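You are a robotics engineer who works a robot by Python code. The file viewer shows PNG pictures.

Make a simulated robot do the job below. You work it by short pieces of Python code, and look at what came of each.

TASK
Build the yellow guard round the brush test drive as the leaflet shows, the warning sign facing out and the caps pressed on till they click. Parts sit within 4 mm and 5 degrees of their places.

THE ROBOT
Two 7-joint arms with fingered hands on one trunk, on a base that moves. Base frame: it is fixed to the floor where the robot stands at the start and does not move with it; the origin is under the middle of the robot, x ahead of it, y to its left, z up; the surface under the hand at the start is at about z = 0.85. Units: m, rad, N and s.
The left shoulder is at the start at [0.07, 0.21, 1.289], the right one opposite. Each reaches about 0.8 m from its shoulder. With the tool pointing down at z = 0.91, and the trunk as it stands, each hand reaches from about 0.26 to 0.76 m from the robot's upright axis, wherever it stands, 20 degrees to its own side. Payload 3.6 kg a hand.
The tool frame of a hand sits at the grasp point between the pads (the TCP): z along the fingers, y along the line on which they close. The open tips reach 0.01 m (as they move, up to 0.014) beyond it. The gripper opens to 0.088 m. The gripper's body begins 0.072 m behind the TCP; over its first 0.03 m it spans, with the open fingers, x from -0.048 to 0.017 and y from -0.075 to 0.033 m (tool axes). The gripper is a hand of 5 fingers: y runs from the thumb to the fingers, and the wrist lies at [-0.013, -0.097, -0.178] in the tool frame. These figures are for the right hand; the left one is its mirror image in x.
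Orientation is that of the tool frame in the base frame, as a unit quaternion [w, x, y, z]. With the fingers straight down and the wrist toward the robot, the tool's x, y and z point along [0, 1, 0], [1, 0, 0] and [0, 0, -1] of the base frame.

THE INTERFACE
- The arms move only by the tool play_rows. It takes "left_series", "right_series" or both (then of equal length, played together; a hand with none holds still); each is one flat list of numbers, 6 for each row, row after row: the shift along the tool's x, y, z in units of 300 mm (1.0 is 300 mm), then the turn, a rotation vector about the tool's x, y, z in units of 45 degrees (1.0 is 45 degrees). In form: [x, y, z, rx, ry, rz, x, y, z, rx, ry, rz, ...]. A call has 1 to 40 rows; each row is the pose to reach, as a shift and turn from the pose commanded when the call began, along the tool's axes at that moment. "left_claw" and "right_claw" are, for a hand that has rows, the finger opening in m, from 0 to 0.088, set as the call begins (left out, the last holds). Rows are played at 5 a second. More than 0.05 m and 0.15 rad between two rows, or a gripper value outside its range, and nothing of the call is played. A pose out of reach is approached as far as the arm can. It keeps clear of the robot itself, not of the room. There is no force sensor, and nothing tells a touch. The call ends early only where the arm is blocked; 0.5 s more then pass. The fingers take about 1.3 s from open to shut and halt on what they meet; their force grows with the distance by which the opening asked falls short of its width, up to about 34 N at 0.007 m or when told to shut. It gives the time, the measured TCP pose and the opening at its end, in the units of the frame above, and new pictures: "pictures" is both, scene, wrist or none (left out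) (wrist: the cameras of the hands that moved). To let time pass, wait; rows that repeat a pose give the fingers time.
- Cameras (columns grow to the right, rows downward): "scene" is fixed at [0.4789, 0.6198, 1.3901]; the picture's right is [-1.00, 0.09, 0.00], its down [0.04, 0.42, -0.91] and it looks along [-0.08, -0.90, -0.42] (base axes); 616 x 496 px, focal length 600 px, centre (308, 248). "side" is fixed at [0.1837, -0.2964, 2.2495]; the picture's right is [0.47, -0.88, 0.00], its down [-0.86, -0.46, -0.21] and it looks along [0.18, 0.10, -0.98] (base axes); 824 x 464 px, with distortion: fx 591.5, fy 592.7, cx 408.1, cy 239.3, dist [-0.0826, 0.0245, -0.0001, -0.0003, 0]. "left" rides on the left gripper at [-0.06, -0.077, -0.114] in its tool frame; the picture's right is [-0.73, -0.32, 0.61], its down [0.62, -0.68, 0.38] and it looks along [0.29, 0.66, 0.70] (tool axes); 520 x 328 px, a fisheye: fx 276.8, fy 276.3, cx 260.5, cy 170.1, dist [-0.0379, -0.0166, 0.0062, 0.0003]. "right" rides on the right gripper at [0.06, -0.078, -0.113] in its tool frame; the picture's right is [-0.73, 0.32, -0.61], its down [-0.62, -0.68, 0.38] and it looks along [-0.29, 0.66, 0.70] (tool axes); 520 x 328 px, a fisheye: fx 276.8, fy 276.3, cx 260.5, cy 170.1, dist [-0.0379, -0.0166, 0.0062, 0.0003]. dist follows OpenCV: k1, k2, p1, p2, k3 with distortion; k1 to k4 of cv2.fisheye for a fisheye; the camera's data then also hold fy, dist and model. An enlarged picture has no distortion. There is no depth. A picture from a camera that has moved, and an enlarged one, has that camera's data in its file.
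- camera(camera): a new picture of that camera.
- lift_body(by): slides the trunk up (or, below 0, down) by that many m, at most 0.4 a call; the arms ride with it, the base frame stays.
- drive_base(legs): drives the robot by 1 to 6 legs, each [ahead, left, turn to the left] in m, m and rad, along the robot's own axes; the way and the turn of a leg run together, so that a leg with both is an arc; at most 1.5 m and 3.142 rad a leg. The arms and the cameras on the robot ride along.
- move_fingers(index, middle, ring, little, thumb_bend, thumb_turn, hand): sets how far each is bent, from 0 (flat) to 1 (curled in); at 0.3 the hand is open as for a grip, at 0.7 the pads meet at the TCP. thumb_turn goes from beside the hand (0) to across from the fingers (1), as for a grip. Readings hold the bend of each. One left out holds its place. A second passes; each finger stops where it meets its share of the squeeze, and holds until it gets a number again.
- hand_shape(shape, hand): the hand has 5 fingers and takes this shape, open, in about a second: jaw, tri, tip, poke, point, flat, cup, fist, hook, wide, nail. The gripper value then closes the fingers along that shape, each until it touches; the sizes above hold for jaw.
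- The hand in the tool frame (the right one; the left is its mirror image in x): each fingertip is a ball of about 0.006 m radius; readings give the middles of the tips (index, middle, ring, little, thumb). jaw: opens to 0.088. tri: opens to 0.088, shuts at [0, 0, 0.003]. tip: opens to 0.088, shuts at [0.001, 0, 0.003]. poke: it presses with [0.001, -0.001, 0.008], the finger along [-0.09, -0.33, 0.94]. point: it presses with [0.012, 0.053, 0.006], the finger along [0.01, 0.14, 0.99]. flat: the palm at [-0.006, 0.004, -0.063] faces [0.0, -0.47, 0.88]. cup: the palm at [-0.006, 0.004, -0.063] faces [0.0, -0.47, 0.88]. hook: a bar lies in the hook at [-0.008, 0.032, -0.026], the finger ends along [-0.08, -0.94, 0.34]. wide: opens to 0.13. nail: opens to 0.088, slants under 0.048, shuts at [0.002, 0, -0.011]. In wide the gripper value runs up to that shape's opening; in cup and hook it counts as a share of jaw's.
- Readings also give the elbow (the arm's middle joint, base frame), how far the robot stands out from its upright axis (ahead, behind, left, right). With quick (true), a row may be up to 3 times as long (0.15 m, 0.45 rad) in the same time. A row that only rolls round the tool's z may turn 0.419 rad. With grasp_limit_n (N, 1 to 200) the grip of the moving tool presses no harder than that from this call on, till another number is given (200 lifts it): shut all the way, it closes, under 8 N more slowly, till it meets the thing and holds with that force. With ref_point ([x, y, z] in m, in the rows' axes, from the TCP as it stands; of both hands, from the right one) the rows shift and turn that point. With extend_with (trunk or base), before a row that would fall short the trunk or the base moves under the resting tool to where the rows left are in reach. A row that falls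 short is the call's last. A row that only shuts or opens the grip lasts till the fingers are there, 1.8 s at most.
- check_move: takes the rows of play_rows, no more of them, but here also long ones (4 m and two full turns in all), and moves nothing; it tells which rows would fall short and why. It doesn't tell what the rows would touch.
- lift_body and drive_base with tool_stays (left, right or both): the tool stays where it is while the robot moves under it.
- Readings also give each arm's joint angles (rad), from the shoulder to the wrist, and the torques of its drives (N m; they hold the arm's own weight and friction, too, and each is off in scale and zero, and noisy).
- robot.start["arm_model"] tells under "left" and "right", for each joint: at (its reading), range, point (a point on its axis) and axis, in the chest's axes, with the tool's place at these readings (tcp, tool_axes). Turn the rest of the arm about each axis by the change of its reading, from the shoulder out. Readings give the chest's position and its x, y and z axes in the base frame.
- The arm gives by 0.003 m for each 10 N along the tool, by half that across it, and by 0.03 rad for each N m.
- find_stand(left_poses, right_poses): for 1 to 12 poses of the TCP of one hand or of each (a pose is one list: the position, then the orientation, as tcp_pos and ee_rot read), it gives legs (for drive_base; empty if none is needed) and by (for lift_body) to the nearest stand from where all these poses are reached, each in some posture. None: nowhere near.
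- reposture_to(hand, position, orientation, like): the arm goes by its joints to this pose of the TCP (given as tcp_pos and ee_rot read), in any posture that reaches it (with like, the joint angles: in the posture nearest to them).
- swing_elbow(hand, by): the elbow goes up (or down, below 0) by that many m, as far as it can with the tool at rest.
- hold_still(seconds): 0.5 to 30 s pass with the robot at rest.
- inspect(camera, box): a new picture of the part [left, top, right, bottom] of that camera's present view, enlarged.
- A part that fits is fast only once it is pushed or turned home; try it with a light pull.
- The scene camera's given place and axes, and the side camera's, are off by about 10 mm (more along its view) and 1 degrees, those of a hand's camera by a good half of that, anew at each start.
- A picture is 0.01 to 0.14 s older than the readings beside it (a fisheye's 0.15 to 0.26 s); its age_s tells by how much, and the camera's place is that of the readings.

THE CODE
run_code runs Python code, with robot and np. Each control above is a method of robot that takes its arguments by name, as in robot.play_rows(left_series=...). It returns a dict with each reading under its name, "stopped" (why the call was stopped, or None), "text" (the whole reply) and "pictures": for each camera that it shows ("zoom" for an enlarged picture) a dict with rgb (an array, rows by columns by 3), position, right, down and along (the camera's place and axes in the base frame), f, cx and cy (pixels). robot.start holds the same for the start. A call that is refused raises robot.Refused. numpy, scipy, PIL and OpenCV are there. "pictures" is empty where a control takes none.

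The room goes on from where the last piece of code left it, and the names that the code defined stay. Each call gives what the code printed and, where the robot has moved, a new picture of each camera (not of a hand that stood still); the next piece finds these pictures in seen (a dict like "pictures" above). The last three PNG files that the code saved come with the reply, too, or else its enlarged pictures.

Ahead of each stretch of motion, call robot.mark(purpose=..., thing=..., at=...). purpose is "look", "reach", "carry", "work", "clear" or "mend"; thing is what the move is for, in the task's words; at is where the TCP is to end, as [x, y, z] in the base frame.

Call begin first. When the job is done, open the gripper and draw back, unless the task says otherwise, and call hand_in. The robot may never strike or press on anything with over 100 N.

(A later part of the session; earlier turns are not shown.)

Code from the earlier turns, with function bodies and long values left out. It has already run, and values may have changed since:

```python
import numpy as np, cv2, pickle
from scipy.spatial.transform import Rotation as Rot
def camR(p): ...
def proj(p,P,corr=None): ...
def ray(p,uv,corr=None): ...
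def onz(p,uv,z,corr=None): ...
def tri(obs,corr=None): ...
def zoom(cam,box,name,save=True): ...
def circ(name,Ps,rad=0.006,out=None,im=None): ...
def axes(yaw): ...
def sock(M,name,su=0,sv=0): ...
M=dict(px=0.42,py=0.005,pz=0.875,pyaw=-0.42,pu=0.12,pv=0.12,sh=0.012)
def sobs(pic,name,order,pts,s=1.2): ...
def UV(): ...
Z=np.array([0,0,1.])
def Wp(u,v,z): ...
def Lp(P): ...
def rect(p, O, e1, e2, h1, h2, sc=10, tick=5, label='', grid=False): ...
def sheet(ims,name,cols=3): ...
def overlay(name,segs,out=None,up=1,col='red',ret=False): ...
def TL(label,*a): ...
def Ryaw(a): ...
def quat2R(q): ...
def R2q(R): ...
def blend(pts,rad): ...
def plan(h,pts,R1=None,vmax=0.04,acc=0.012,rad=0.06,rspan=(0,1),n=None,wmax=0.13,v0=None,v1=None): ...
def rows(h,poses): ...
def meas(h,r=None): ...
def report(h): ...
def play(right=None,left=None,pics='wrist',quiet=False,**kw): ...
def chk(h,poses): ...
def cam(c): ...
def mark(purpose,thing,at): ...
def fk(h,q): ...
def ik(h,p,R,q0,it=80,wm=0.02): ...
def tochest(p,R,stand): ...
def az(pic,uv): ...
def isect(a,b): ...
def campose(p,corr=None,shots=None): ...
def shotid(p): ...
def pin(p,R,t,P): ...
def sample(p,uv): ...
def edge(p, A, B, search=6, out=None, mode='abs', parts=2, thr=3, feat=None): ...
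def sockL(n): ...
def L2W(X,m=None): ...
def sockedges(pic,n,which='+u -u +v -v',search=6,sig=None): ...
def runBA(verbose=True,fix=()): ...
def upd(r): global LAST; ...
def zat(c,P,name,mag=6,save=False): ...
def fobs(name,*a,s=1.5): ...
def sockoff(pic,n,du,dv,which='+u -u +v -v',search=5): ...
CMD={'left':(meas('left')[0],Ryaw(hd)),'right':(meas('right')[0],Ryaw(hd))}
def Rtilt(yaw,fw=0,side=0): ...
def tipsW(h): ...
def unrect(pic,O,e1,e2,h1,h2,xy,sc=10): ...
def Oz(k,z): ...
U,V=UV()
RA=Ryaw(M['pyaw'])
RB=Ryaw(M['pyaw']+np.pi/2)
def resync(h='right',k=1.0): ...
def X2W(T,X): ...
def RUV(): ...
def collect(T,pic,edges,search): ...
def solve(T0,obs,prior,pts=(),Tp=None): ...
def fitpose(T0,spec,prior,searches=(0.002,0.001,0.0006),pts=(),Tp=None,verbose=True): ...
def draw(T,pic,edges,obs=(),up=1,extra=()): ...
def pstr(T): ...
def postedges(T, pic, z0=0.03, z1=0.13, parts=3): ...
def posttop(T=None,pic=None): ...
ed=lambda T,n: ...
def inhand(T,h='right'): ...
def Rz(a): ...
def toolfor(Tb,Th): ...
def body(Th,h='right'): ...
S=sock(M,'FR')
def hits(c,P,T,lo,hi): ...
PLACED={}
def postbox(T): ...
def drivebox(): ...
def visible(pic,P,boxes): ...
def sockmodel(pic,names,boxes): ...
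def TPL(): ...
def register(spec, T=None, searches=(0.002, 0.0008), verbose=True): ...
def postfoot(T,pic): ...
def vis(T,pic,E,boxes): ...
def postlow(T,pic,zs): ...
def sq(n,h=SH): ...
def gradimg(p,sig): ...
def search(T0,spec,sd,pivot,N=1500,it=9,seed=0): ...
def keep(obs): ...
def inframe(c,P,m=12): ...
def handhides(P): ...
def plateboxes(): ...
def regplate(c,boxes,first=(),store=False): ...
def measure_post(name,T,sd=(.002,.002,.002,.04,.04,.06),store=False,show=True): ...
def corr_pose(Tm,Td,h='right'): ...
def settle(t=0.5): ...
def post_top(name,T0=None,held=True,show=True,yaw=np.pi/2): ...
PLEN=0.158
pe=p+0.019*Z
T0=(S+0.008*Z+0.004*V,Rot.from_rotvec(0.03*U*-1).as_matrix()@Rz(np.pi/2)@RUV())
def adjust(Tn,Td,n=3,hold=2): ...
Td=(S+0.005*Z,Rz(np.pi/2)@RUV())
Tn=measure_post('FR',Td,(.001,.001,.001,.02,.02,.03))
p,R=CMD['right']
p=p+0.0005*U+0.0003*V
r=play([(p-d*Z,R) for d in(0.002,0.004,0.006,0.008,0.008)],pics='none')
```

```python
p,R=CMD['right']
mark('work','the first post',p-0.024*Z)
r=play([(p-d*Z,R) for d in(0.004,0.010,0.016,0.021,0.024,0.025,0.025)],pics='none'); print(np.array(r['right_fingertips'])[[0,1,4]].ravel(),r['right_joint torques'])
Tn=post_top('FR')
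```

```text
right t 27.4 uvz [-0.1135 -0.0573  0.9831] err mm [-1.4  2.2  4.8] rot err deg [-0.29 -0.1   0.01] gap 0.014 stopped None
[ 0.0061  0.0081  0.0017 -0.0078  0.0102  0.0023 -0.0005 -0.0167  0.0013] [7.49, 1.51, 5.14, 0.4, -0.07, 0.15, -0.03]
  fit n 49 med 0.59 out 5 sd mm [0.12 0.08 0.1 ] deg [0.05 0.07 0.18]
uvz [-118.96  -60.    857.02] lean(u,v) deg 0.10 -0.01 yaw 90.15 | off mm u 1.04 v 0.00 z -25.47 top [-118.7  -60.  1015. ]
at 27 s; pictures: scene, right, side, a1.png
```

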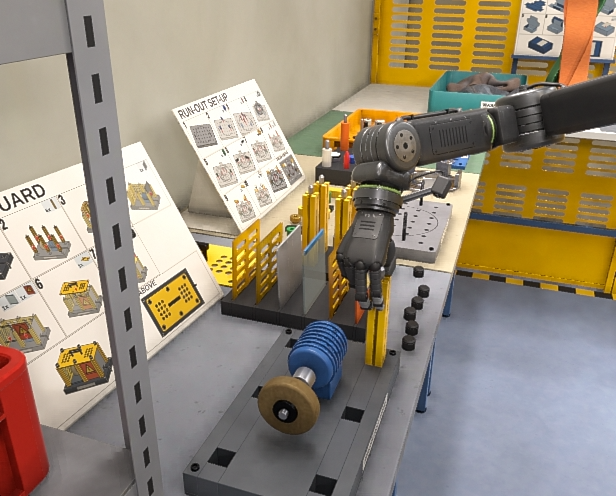

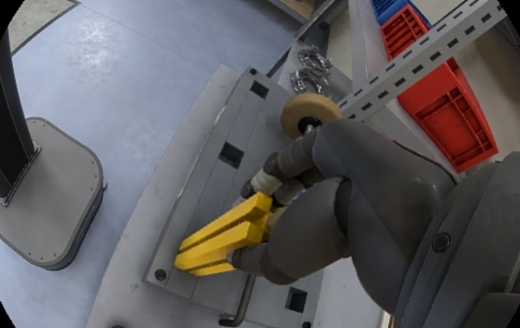

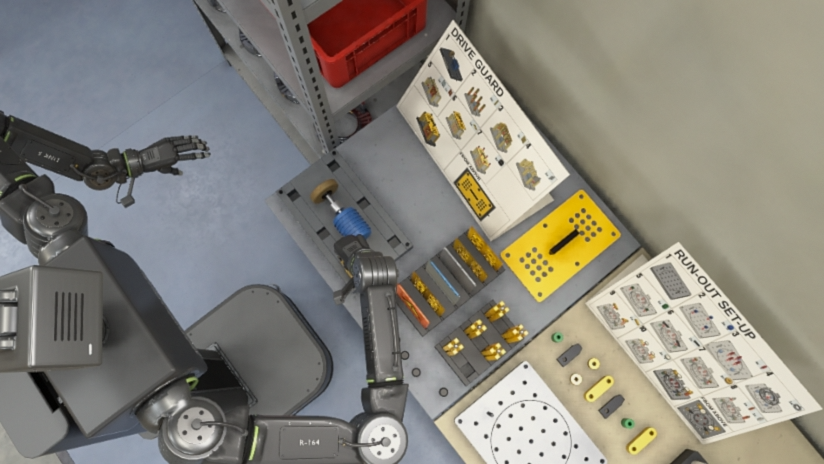

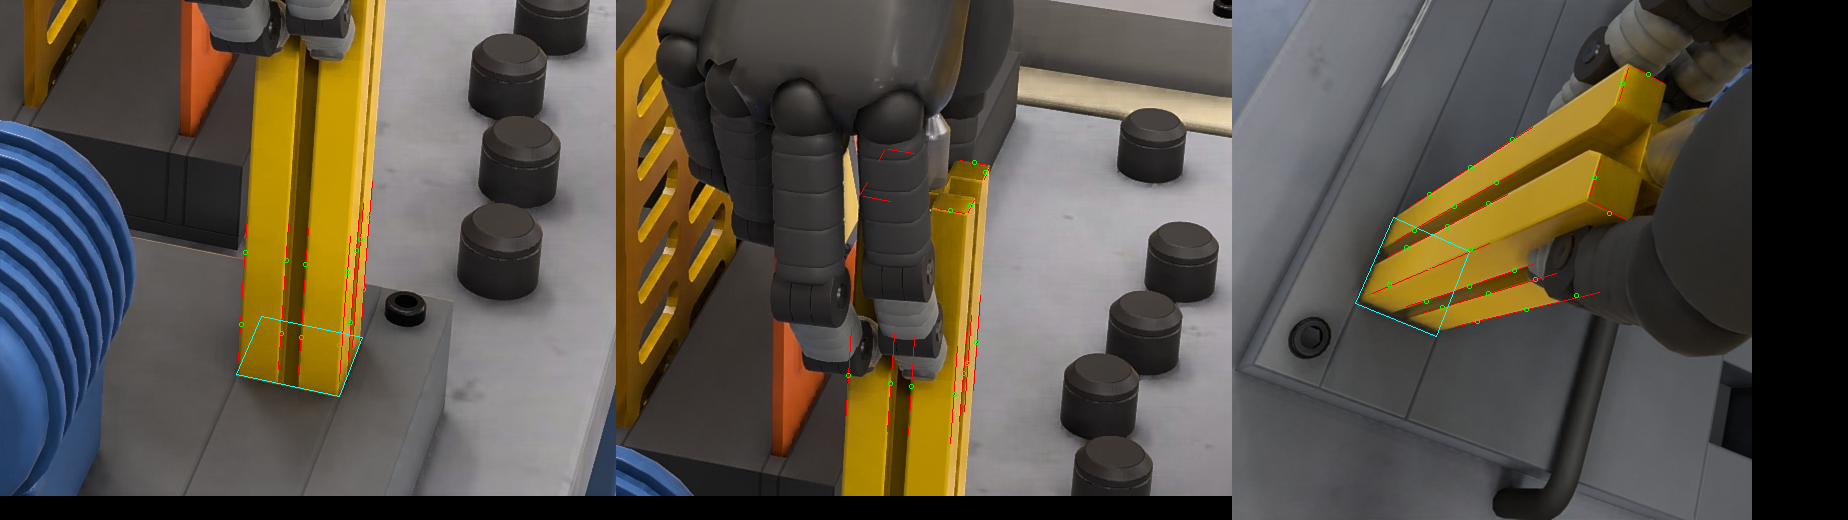

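```python
p,R=CMD['right']; p=p+0.003*Z
mark('clear','the first post',p)
r=play([(p,R)]*3,pics='none',right_claw=0.048); print(np.array(r['right_fingertips'])[[0,1,4]].ravel(),r['right_joint torques'])
r=settle(); print(r['right_finger_gap'],np.array(r['right_fingertips'])[[0,1,4]].ravel())
Tn=post_top('FR')
```

```text
right t 28.6 uvz [-0.1093 -0.0593  0.9827] err mm [2.8 0.3 1.4] rot err deg [-0.14  0.11 -0.  ] gap 0.0412 stopped None
[ 0.0064  0.0281  0.0043 -0.0074  0.0269  0.0034  0.     -0.0252  0.0018] [9.27, 3.53, 7.32, 0.73, -0.01, -0.92, 0.06]
0.0481 [ 0.0066  0.0297  0.0037 -0.0064  0.0303  0.0028 -0.0001 -0.0304  0.0015]
  fit n 46 med 0.3 out 6 sd mm [0.12 0.06 0.09] deg [0.03 0.07 0.16]
uvz [-119.36  -60.02  857.13] lean(u,v) deg 0.21 0.01 yaw 89.91 | off mm u 0.64 v -0.02 z -25.36 top [-118.8  -60.  1015.1]
at 30 s; pictures: scene, right, side, a1.png
```

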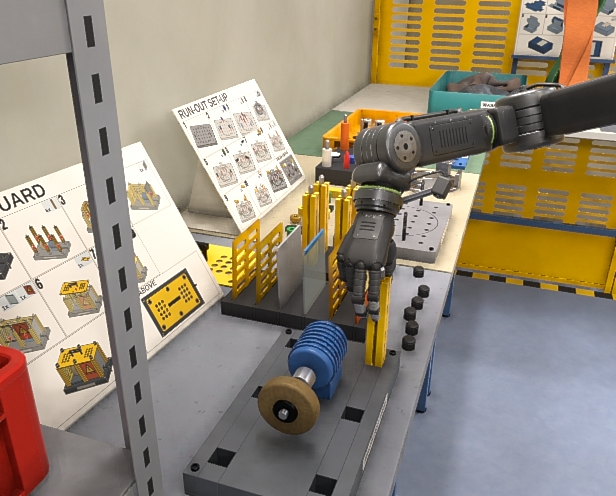

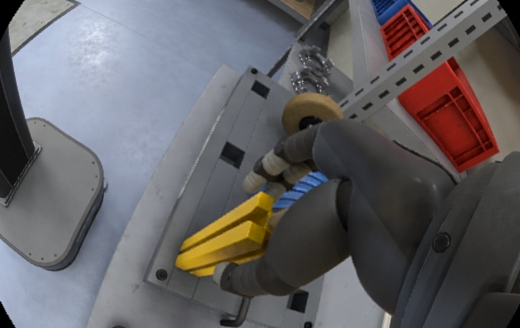

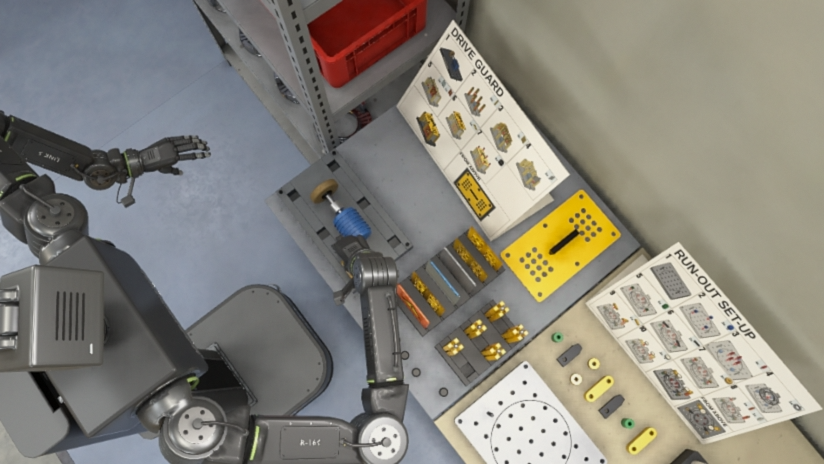

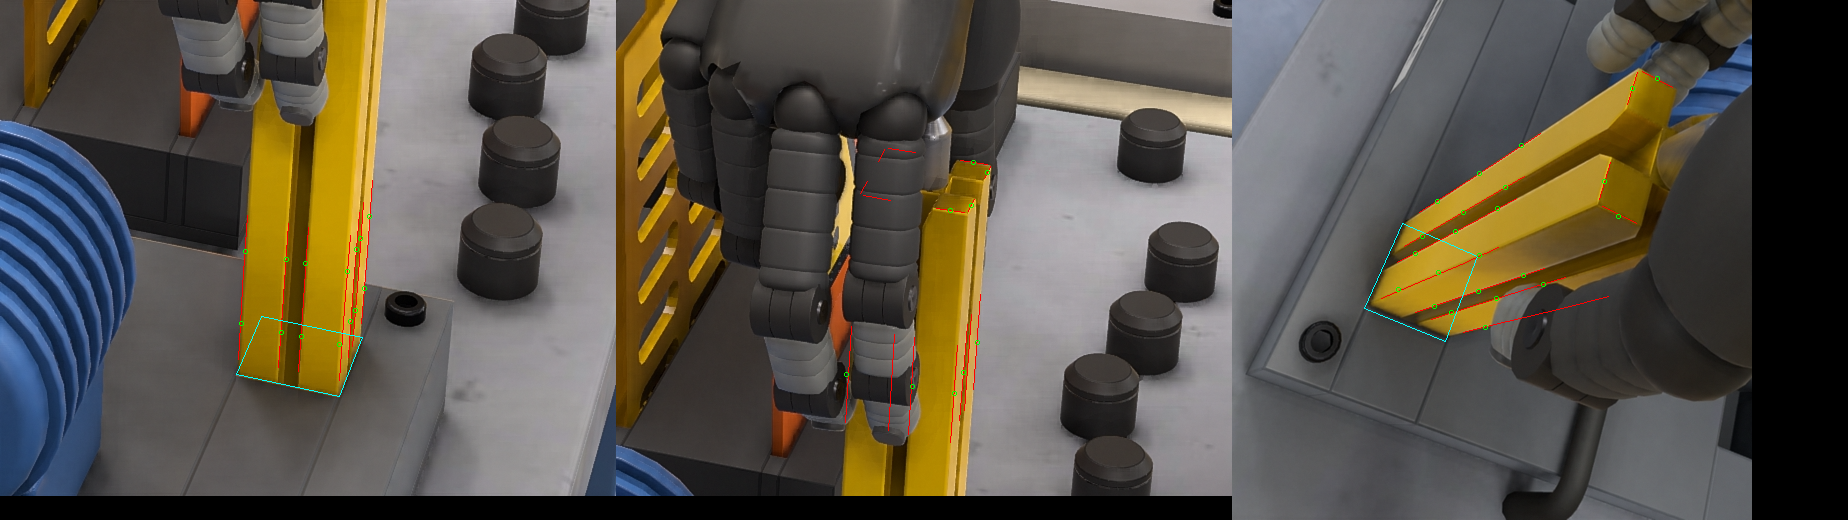

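```python
PLACED['FR']=(S-0.0255*Z,RUV())
RACK={'00':(-0.3954,0.008),'01':(-0.3954,0.070),'02':(-0.3954,0.132),'10':(-0.4576,0.008),'11':(-0.4576,0.070),'12':(-0.4576,0.132)}
XOFF=0.0035; YOFF=0.001
def to_post(k,thing,centre,claw=0.042):
    tgt=Wp(RACK[k][0]+XOFF,RACK[k][1]+YOFF,0.996)
    p0=CMD['right'][0]; a=centre.copy(); a[2]=1.085; b=tgt.copy(); b[2]=1.085
    m=centre.copy(); m[2]=p0[2]+0.012
    ps=plan('right',[m,a,b,tgt],RA,vmax=0.04,rad=[0.01,0.035,0.035],rspan=(0.17,0.83),v1=0.007)
    t=chk('right',ps)
    if not t.startswith('every'): print(t); return
    mark('reach',thing,tgt)
    r=play(ps+ps[-1:]*2,pics='none',right_claw=claw)
def look_post(k,show=True):
    T0=(Wp(*RACK[k],1.015-PLEN),RUV())
    zat('right',Wp(*RACK[k],0.975),'g1',3.5)
    ed=lambda T,n: postlow(T,n,[0.06,.085,.11,.135])+[e for e in posttop() if e[0][1]>0]
    Ts=search(T0,[('g1',ed)],[.0015,.0015,.001,.003,.003,.006],[0,0,0.138],N=900)
    T,obs=fitpose(Ts,[('g1',ed)],[.003,.003,.001,.003,.003,.006],(0.001,0.0006),Tp=(Ts[0],RUV()))
    p,R=meas('right'); c=R.T@(X2W(T,[0,0,PLEN-0.022])-p); print(pstr(T),'post in tool mm',np.round(c*1e3,2))
    if show: draw(T,'g1',ed(T,'g1'),obs,1.5).save('a1.png')
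    return T,c
to_post('02','the second post',S+0.002*U,0.046)
T,c=look_post('02')
```

```text
right t 34.7 uvz [-0.3924  0.1333  0.9969] err mm [-0.5  0.3  0.9] rot err deg [-0.06  0.1  -0.18] gap 0.045 stopped None
  fit n 23 med 0.57 out 2 sd mm [0.34 0.29 0.38] deg [0.12 0.14 0.24]
uvz [-395.15  131.64  858.14] lean(u,v) deg 0.17 0.01 yaw -0.35 post in tool mm [-2.34 -1.64  2.75]
at 35 s; pictures: scene, right, side, a1.png
```

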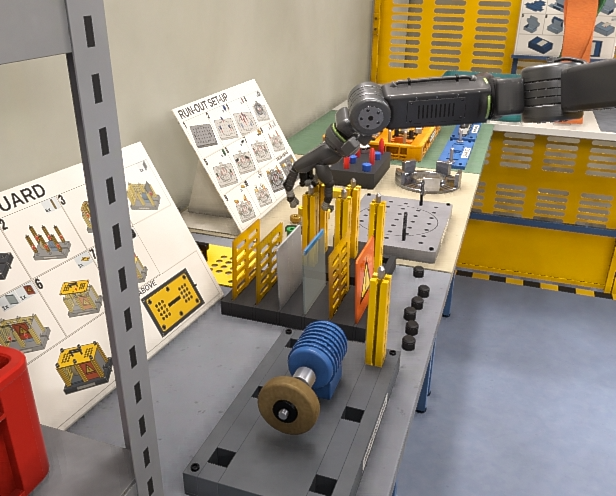

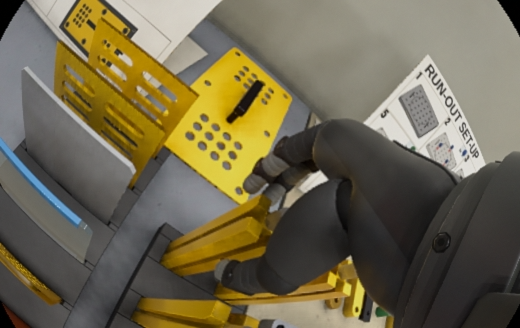

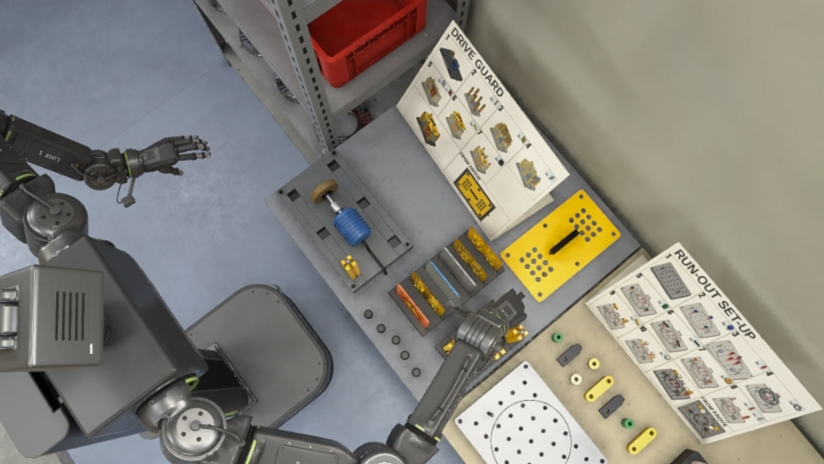

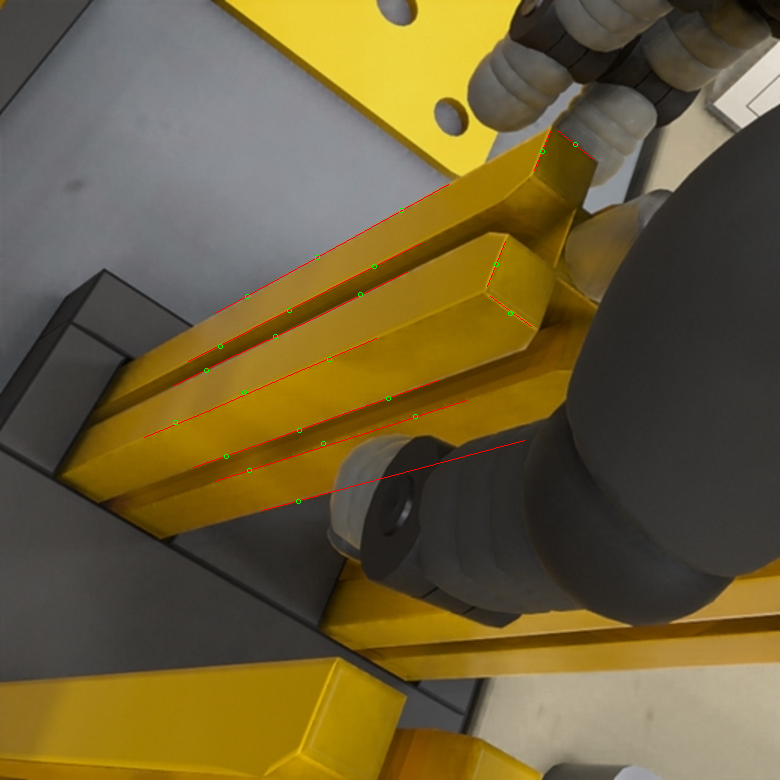

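```python
def grip_post(k,c,thing,F=8,n=6):
    p,R=CMD['right']; p=p+R@np.array([c[0]+XOFF,c[1]+YOFF,0])
    mark('reach',thing,p)
    r=play([(p,R)]*n,pics='none',right_claw=0.0,grasp_limit_n=F); print(np.array(r['right_fingertips'])[[0,1,4]].ravel())
    r=settle(); print(r['right_finger_gap'],np.array(r['right_fingertips'])[[0,1,4]].ravel())
    T0=(Wp(*RACK[k],1.015-PLEN),RUV())
    zat('right',Wp(*RACK[k],0.975),'g1',3.5)
    ed=lambda T,n: postlow(T,n,[0.04,0.06,.085,.11,.125])+[e for e in posttop() if e[0][1]>0]
    Ts=search(T0,[('g1',ed)],[.001,.001,.001,.02,.02,.02],[0,0,0.01])
    T,obs=fitpose(Ts,[('g1',ed)],[.002,.002,.001,.02,.02,.02],(0.001,0.0006))
    print(pstr(T)); print('tips in post frame',np.round((tipsW('right')-T[0])@T[1]*1e3,1)[[0,1,4]].ravel())
    draw(T,'g1',ed(T,'g1'),obs,1.5).save('a1.png'); return T
T=grip_post('02',c,'the second post')
```

```text
right t 36.5 uvz [-0.3914  0.1321  0.9961] err mm [-0.7 -0.3  0.1] rot err deg [-0.06  0.1  -0.18] gap 0.0189 stopped None
[ 0.008   0.0136  0.0047 -0.0071  0.0146  0.003  -0.0003 -0.018   0.002 ]
0.017 [ 0.008   0.0126  0.004  -0.0071  0.0146  0.003  -0.0002 -0.0192  0.0018]
  fit n 30 med 0.59 out 1 sd mm [0.37 0.33 0.46] deg [0.18 0.21 0.26]
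uvz [-397.03  132.68  858.39] lean(u,v) deg 0.29 -0.68 yaw 0.62
tips in post frame [ 13.7  12.7 134.   15.5  -2.4 134.8 -18.2   4.9 136.4]
at 37 s; pictures: scene, right, side, a1.png
```

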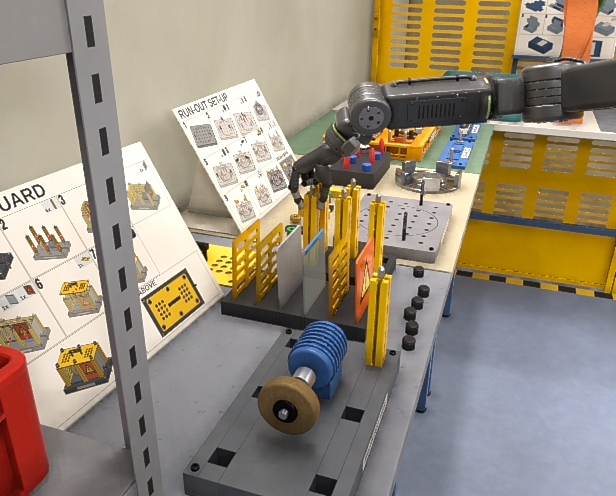

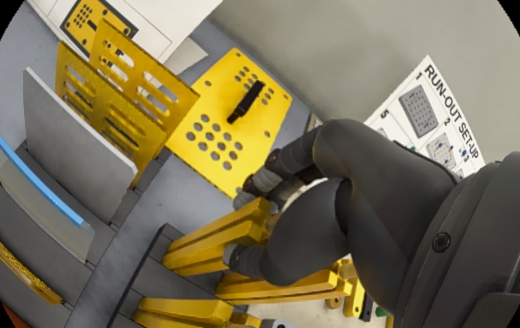

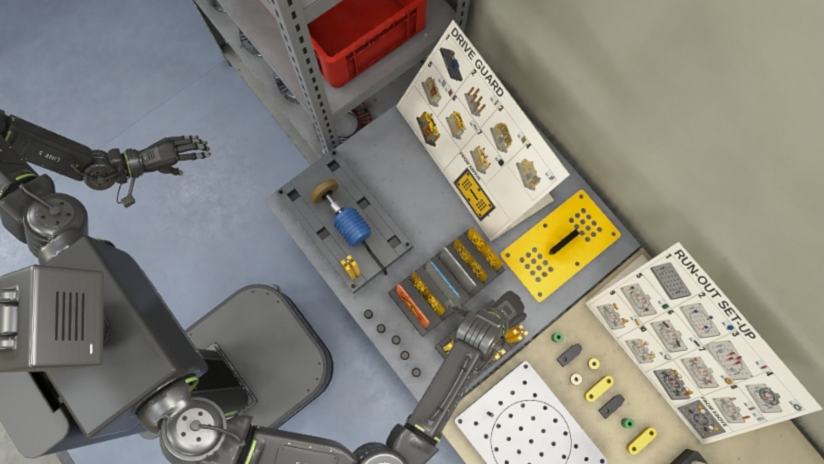

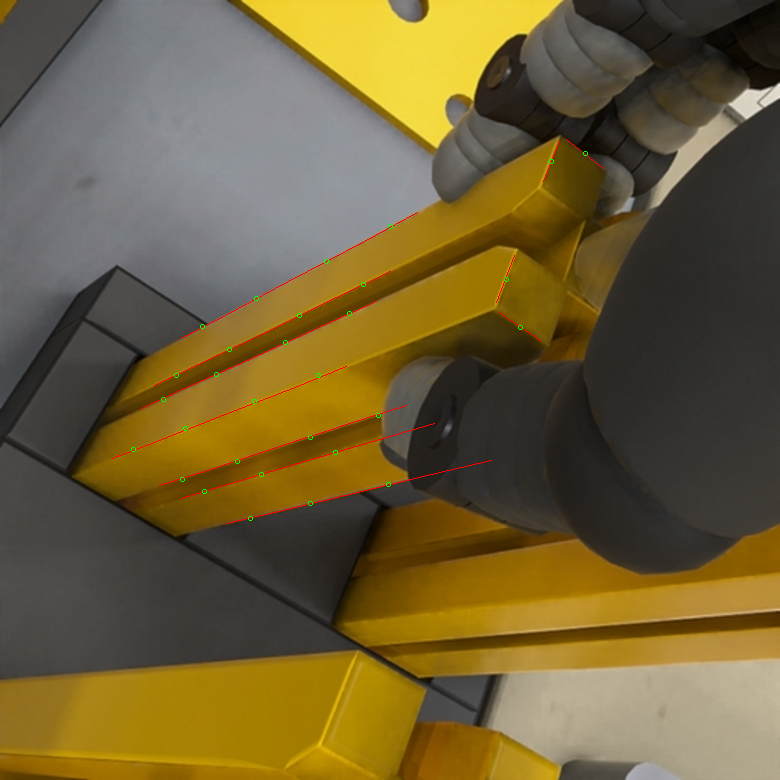

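```python
Th=inhand(T)
p,R=CMD['right']; p=p+0.05*Z
mark('carry','the second post',p)
ps=plan('right',[p],R,vmax=0.02,acc=0.006)
r=play(ps+ps[-1:]*2,pics='none'); print(np.array(r['right_fingertips'])[[0,1,4]].ravel())
def held_post(Th,sd=(.002,.002,.002,.05,.05,.12),show=True):
    T0=body(Th)
    zat('right',meas('right')[0]-0.05*Z,'g1',3.5); zat('right',T0[0],'g2',7)
    spec=[('g1',lambda T,n: postlow(T,n,[0.04,0.06,.085,.11,.125])+[e for e in posttop() if e[0][1]>0]),('g2',lambda T,n:postlow(T,n,[.003,.02,.04])+postfoot(T,n))]
    Ts=search(T0,spec,sd,[0,0,0.138],N=3000)
    T,obs=fitpose(Ts,spec,[.003,.003,.003,.03,.03,.05],(0.001,0.0006))
    print(pstr(T)); print('tips in post frame',np.round((tipsW('right')-T[0])@T[1]*1e3,1)[[0,1,4]].ravel())
    if show: sheet([draw(T,n,ed(T,n),obs) for n,ed in spec],'a1')
    return T
T=held_post(Th)
zat('scene',meas('right')[0],'a2',6,True)
```

```text
right t 38.7 uvz [-0.3911  0.1333  1.0464] err mm [-0.4  0.9  0.4] rot err deg [-0.13  0.19 -0.18] gap 0.0165 stopped None
[ 0.008   0.0126  0.004  -0.0071  0.0146  0.003   0.0001 -0.0184  0.0032]
  fit n 48 med 0.36 out 1 sd mm [0.07 0.07 0.3 ] deg [0.05 0.06 0.14]
uvz [-395.84  128.98  908.58] lean(u,v) deg -0.13 -0.06 yaw 0.61
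tips in post frame [ 17.2  12.8 133.8  19.   -2.3 134.8 -13.9   5.3 134.6]
at 39 s; pictures: scene, right, side, a1.png, a2.png
```

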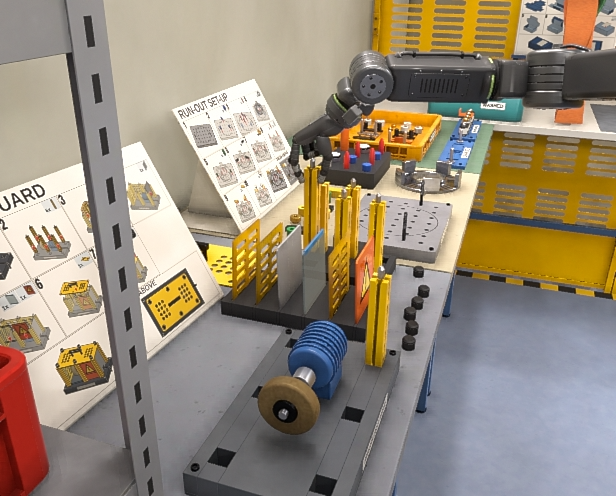

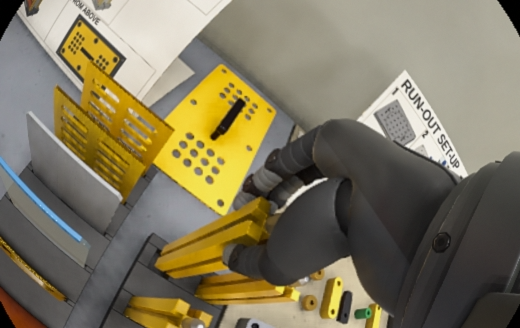

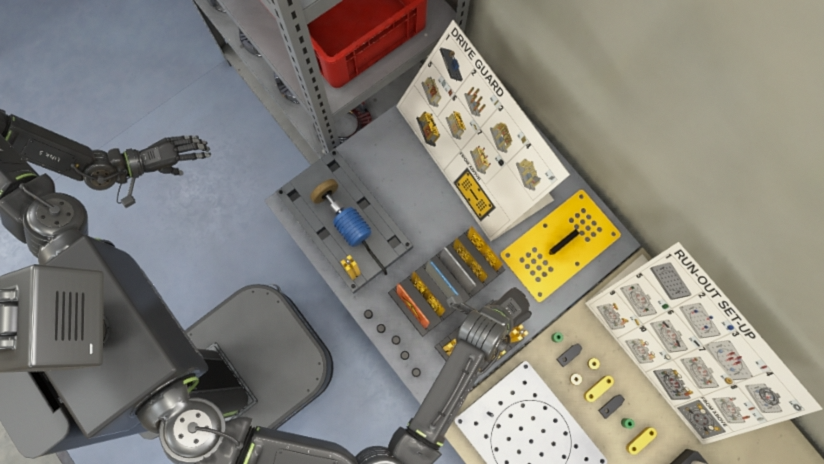

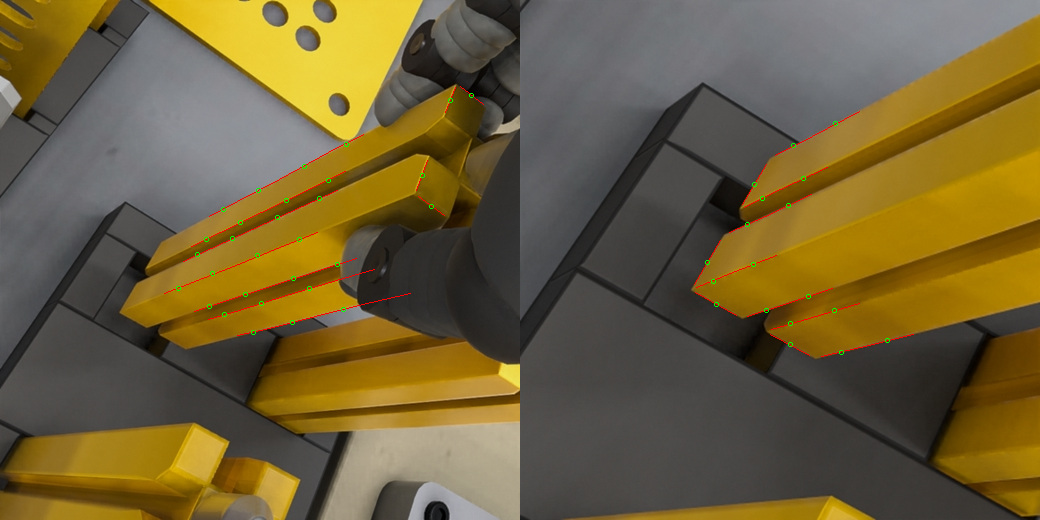

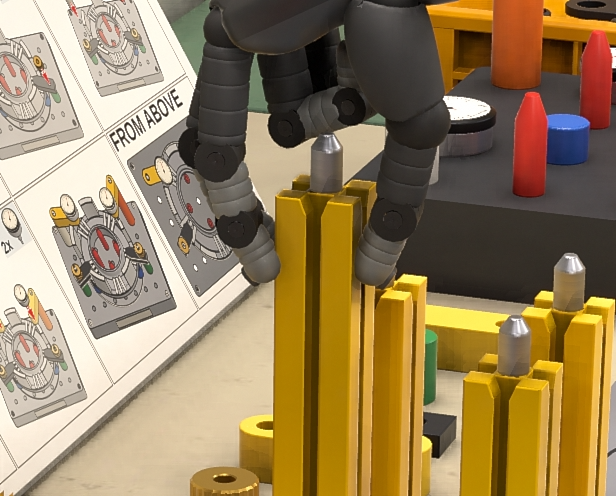

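```python
RP=Rz(np.pi/2)@RUV()
def carry_post(name,Th,vias,rad,thing,rspan=(0.15,0.85),h=0.007):
    S=sock(M,name); pt,Rt=toolfor((S+h*Z,RP),Th); dz=pt[2]-(S[2]+h)
    pts=[Wp(u,v,z+dz) for u,v,z in vias]
    pts=[p if not(abs(Lp(p)[0]-Lp(S)[0])<1e-4 and abs(Lp(p)[1]-Lp(S)[1])<1e-4) else np.r_[pt[:2],p[2]] for p in pts]
    ps=plan('right',pts+[pt],Rt,vmax=0.036,rad=rad,rspan=rspan,v1=0.006)
    t=chk('right',ps)
    if not t.startswith('every'): print(t); return
    mark('carry',thing,pt)
    r=play(ps+ps[-1:]*3,pics='none'); print(len(ps),np.array(r['right_fingertips'])[[0,1,4]].ravel())
    return measure_post(name,body(Th),(.0015,.0015,.0015,.025,.025,.05),store=True)
Th=inhand(T); q=Lp(CMD['right'][0])
Tn=carry_post('BR',Th,[(q[0],q[1],1.012),(-0.12,0.06,1.012)],[0.04,0.06],'the second post')
```

```text
right t 44.0 uvz [-0.1151  0.054   1.0282] err mm [ 0.4 -1.   0.9] rot err deg [-0.04  0.05  0.12] gap 0.0175 stopped None
23 [ 0.008   0.0126  0.004  -0.0067  0.0125  0.003   0.0001 -0.0184  0.0032]
  reg right 33 mm [-0.8  2.1 -0.3] deg [-0.02 -0.04  0.14] med 0.23
  reg left 24 mm [ 0.2  1.  -2. ] deg [ 0.04 -0.1  -0.16] med 0.15
  fit n 42 med 0.2 out 3 sd mm [0.12 0.11 0.52] deg [0.15 0.17 0.13]
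uvz [-116.16   55.02  890.03] lean(u,v) deg -1.02 1.49 yaw 89.74 | off mm u 3.84 v -4.98 z 7.54
at 44 s; pictures: scene, right, side, a1.png
```

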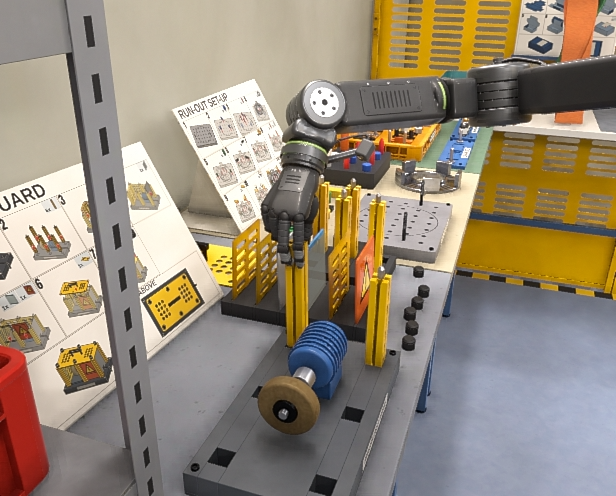

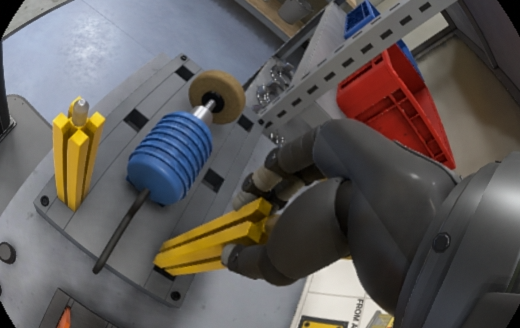

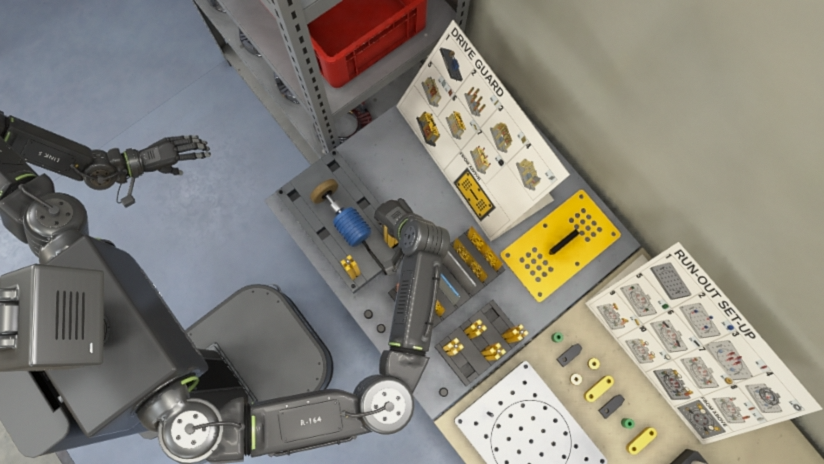

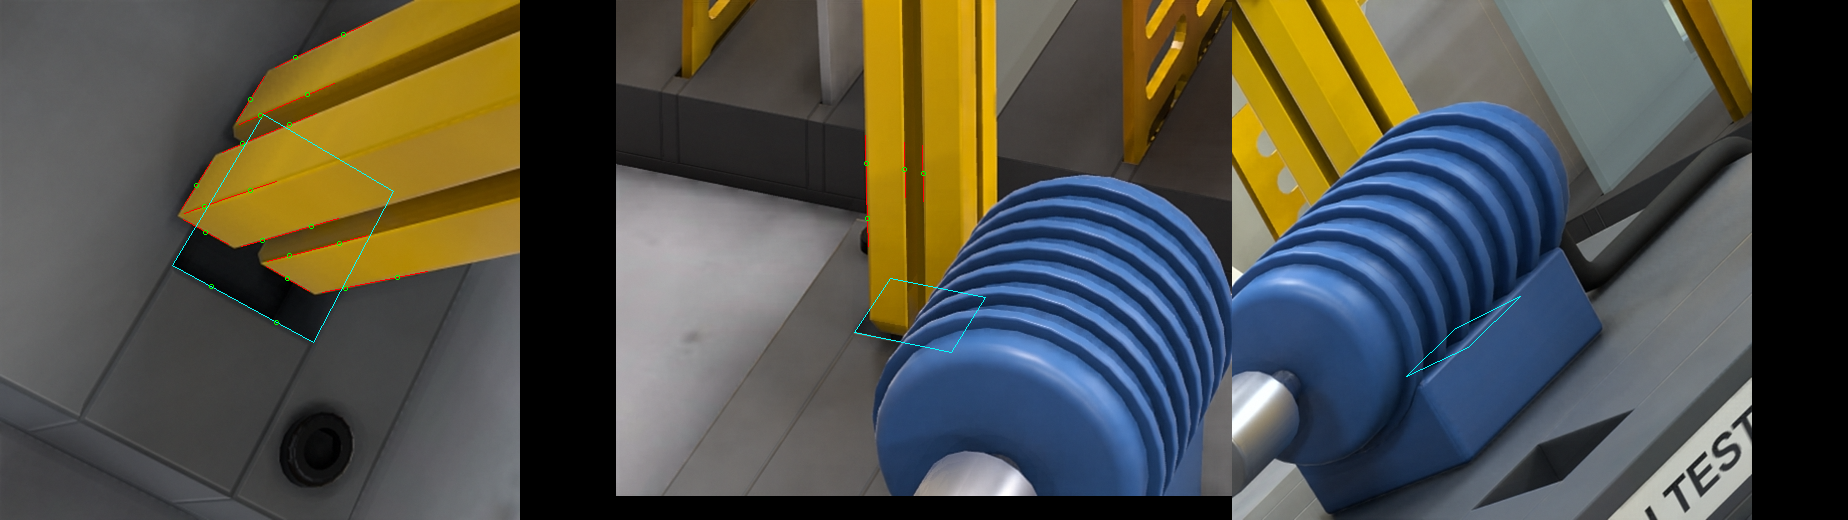

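```python
import io,contextlib
def BA():
    b=io.StringIO()
    with contextlib.redirect_stdout(b): runBA()
    print('\n'.join(l for l in b.getvalue().split('\n') if 'big' not in l))
    global U,V,RA,RB,RP
    U,V=UV(); RA=Ryaw(M['pyaw']); RB=Ryaw(M['pyaw']+np.pi/2); RP=Rz(np.pi/2)@RUV()
BA()
def drivebox(): return [((Wp(0,0,0),RUV()),[-0.027,-0.07,0.88],[0.027,0.02,0.958]),((Wp(0,0,0),RUV()),[-0.032,0.052,0.897],[0.032,0.078,0.96])]
def measure_post(name,T,sd=(.002,.002,.002,.04,.04,.06),store=False,show=True):
    S=sock(M,name); f=T[0]
    zat('right',f*.5+S*.5,'g2',8); zat('scene',f+0.03*Z,'gc',6); zat('scene',f+0.09*Z,'gc2',6); zat('right',meas('right')[0]-0.04*Z,'g1',3.5)
    bx=plateboxes(); bx2=bx+[((Wp(0,0,0),RUV()),[-.1,-.16,.8],[.1,.16,M['pz']])]
    mk=lambda zs,foot: (lambda T,n: vis(T,n,postlow(T,n,zs)+(postfoot(T,n) if foot else []),bx2))
    spec=[('g1',lambda T,n:postlow(T,n,[.04,.07,.1,.12])+[e for e in posttop() if e[0][1]>0]),('g2',mk([.003,.02,.04],1)),('gc',mk([.003,.02,.04,.06],1)),('gc2',mk([.06,.085,.11],0))]
    first=[]
    if inframe('left',f,3):
        zat('left',f+0.005*Z,'gl',8); spec.append(('gl',mk([.003,.02,.04],1))); first=[('gl',name)]
    if inframe('left',f+0.075*Z,3):
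        zat('left',f+0.075*Z,'gl2',8); spec.append(('gl2',mk([.055,.075,.095],0)))
    Ts=search(T,spec[:2],sd,[0,0,0.138])
    o1=regplate('right',bx+[postbox(Ts)],[('g2',name)],store)
    o2=regplate('left',bx+[postbox(Ts)],first,store)
    Ts=search(Ts,spec,[.001,.001,.0015,.008,.008,.015],[0,0,0.07],N=900)
    Tn,obs=fitpose(Ts,spec,[.003,.003,.003,.03,.03,.05],(0.001,0.0007))
    U,V=UV(); d=Tn[0]-S; print(pstr(Tn),'| off mm u %.2f v %.2f z %.2f'%(d@U*1e3,d@V*1e3,d[2]*1e3))
    if show: sheet([draw(Tn,n,ed(Tn,n),obs+o1+o2,1,[sq(name)]) for n,ed in spec if n in('g2','gc','gl')],'a1')
    return Tn
Tn=measure_post('BR',Tn,(.001,.001,.001,.01,.01,.02))
```

```text
scene mm [ 1.8  2.6 12.6] deg [ 0.18 -0.14 -0.76] sd [0.8 0.8 0.8] [0.05 0.05 0.04]
side mm [-9.1 -2.4  0.8] deg [ 0.25  0.39 -0.01] sd [3.4 3.  1.7] [0.12 0.15 0.06]
left mm [-4.1  2.9  5.1] deg [-0.41  0.28 -0.11] sd [0.5 0.5 0.6] [0.08 0.08 0.07]
right mm [ 6.9 -5.2 -7.6] deg [-0.05  0.42  1.19] sd [0.4 0.5 0.5] [0.09 0.09 0.08]
{'px': (0.4218, 0.0004), 'py': (0.0042, 0.0003), 'pz': (0.8832, 0.0005), 'pyaw': (-0.4161, 0.0009), 'sc': (0.9988, 0.0009)}
  shot left [ 0.3 -0.4  0. ] [ 0.04  0.04 -0.04]
  shot left [-0.3  0.3 -0.2] [ 0.02 -0.03  0.03]
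  shot left [ 0.1  0.3 -0.6] [ 0.03 -0.03 -0.14]
  shot left [ 0.2 -0.2 -0. ] [-0.02  0.2   0.06]
  shot left [-0.4  0.   1.1] [-0.13 -0.13  0.07]
  shot right [ 0.4 -0.8  0.9] [-0.01  0.08  0.05]
  shot right [-0.1  0.  -0.3] [ 0.13  0.12 -0.07]
  shot right [-0.2  0.3  0.3] [ 0.01 -0.1  -0.09]
  shot right [ 0.3 -0.3 -0.6] [-0.04 -0.08  0.11]
  shot right [-0.3  0.7 -0.1] [-0.09  0.03  0.1 ]
rms 0.9961994199370396 450

  reg right 34 mm [-0.2  1.1 -0.5] deg [-0.03  0.03  0.11] med 0.35
  reg left 24 mm [-0.   0.4 -1.4] deg [ 0.   -0.07 -0.14] med 0.19
  fit n 68 med 0.4 out 6 sd mm [0.04 0.04 0.13] deg [0.03 0.03 0.12]
uvz [-115.75   55.18  889.06] lean(u,v) deg -1.40 1.32 yaw 89.79 | off mm u 4.25 v -4.82 z 5.82
at 44 s; pictures: a1.png
```

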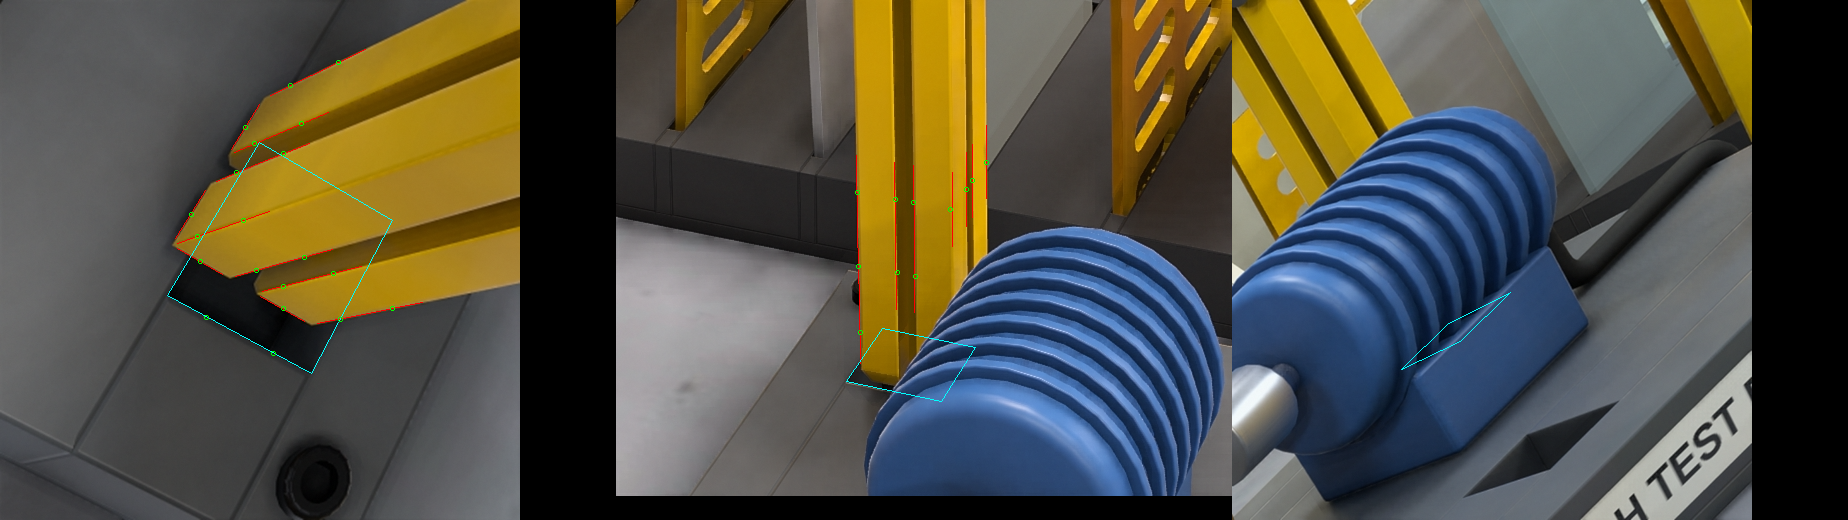

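```python
def lineup(name,Tn,thing,h=0.005):
    S=sock(M,name); Td=(S+h*Z,RP); mark('carry',thing,corr_pose(Tn,Td)[0])
    adjust(Tn,Td,hold=3)
    return measure_post(name,Td,(.001,.001,.001,.015,.015,.03))
Tn=lineup('BR',Tn,'the second post')
```

```text
right t 45.3 uvz [-0.1168  0.0567  1.0259] err mm [-0.3 -0.2 -0.5] rot err deg [ 0.2   0.14 -0.08] gap 0.0175 stopped None
[ 0.008   0.0126  0.004  -0.0067  0.0125  0.003   0.0001 -0.0184  0.0032]
  reg right 33 mm [-0.5  1.  -0.1] deg [-0.02 -0.05  0.1 ] med 0.26
  reg left 24 mm [-0.   0.4 -1.3] deg [ 0.   -0.07 -0.14] med 0.21
  fit n 67 med 0.64 out 6 sd mm [0.05 0.05 0.14] deg [0.04 0.04 0.14]
uvz [-120.     58.26  887.24] lean(u,v) deg 0.02 0.46 yaw 89.91 | off mm u -0.00 v -1.74 z 4.00
at 45 s; pictures: scene, side, a1.png
```

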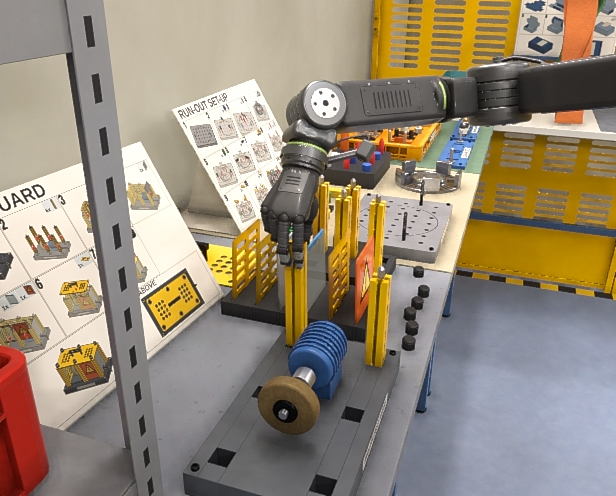

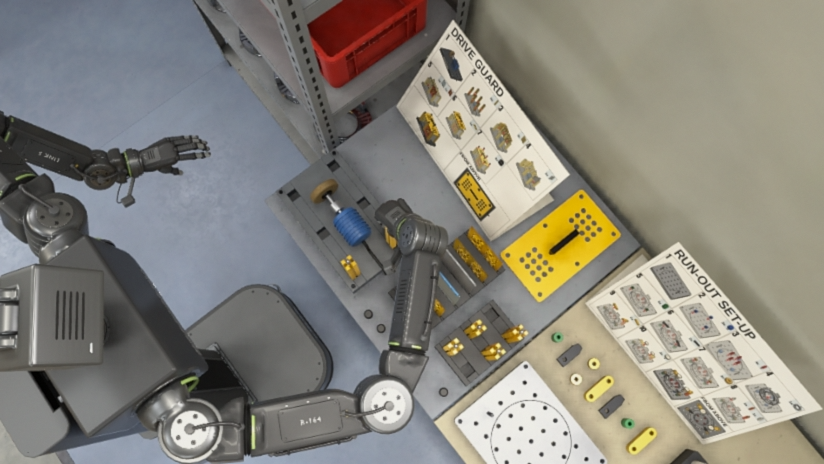

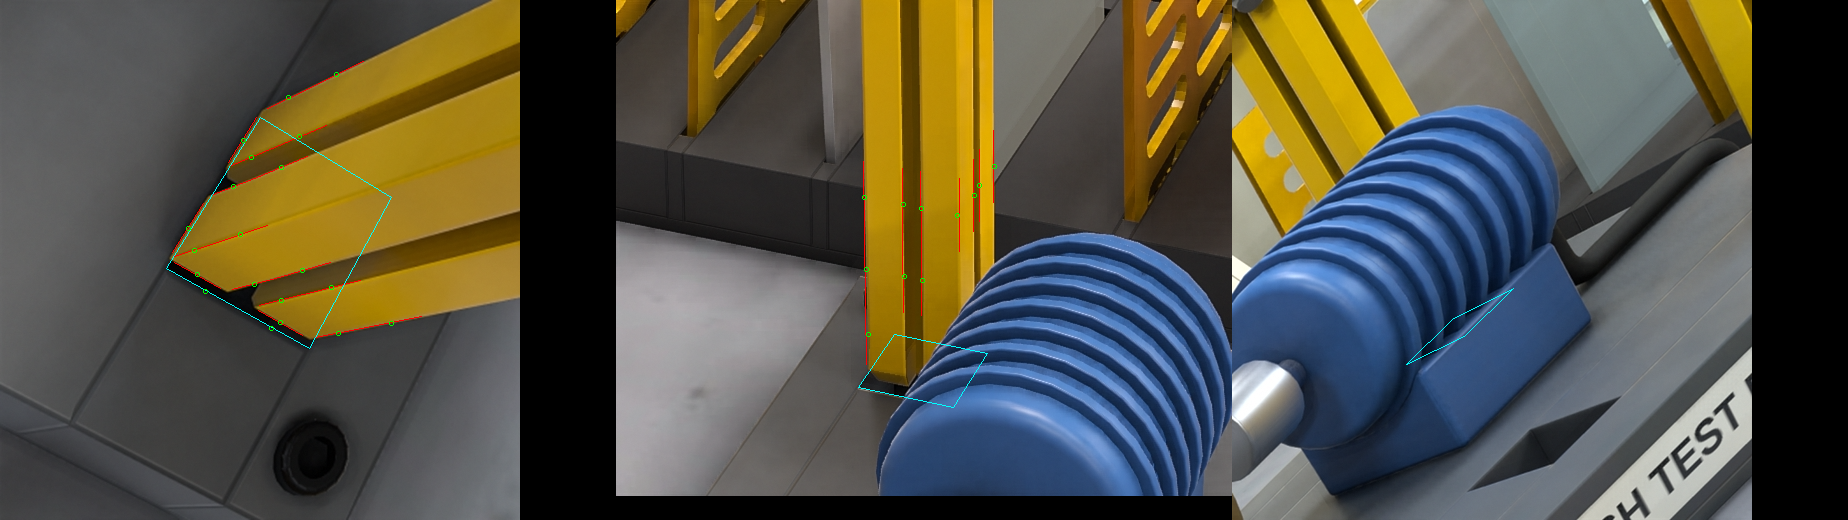

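```python
def held_in(name,T0,show=True):
    S=sock(M,name); zat('right',meas('right')[0]-0.04*Z,'g1',3.5); zat('right',S,'g2',8); zat('scene',S+0.02*Z,'gc',6); zat('scene',S+0.09*Z,'gc2',6)
    bx=plateboxes(); z0=max(0.003,S[2]-T0[0][2]+0.005)
    spec=[('g1',lambda T,n:postlow(T,n,[.045,.07,.1,.12])+[e for e in posttop() if e[0][1]>0]),('g2',lambda T,n:postlow(T,n,[z0,z0+0.02])),('gc2',lambda T,n:vis(T,n,postlow(T,n,[.06,.085,.11]),bx)),('gc',lambda T,n:vis(T,n,postlow(T,n,[z0,z0+.02]),bx))]
    Ts=search(T0,spec,[.001,.001,.003,.012,.012,.015],[0,0,0.012])
    Tn,obs=fitpose(Ts,spec,[.002,.002,.003,.02,.02,.02],(0.001,0.0007))
    d=Tn[0]-S; print(pstr(Tn),'| off mm u %.2f v %.2f z %.2f'%(d@U*1e3,d@V*1e3,d[2]*1e3),'top',np.round(Lp(X2W(Tn,[0,0,PLEN]))*1e3,1))
    if show: sheet([draw(Tn,n,ed(Tn,n),obs,1,[sq(name)]) for n,ed in spec if n!='gc2'],'a1')
    return Tn
def enter(name,Tn,thing,g=0.85):
    S=sock(M,name); d=Tn[0]-S; p,R=CMD['right']; p=p-g*np.r_[d[:2],0]; h=d[2]+0.004
    mark('work',thing,p-h*Z)
    r=play([(p-f*h*Z,R) for f in([0] if np.linalg.norm(d[:2])>0.001 else [])+[0.15,0.4,0.7,1,1]],pics='none'); print(np.array(r['right_fingertips'])[[0,1,4]].ravel(),r['right_joint torques'])
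    return held_in(name,(S-0.002*Z,RP))
Tn=enter('BR',Tn,'the second post')
```

```text
right t 46.7 uvz [-0.1163  0.0591  1.0187] err mm [0.2 0.7 0.3] rot err deg [ 0.2   0.14 -0.08] gap 0.0164 stopped None
[ 0.008   0.0126  0.004  -0.0071  0.0138  0.003  -0.001  -0.0185  0.0032] [12.11, 1.18, 9.32, 1.83, 0.42, 0.56, 0.07]
  fit n 47 med 1.08 out 7 sd mm [0.12 0.11 0.25] deg [0.07 0.08 0.21]
uvz [-119.46   59.56  878.74] lean(u,v) deg 0.44 1.05 yaw 91.43 | off mm u 0.54 v -0.44 z -4.50 top [-118.2   62.4 1036.7]
at 47 s; pictures: scene, right, side, a1.png
```

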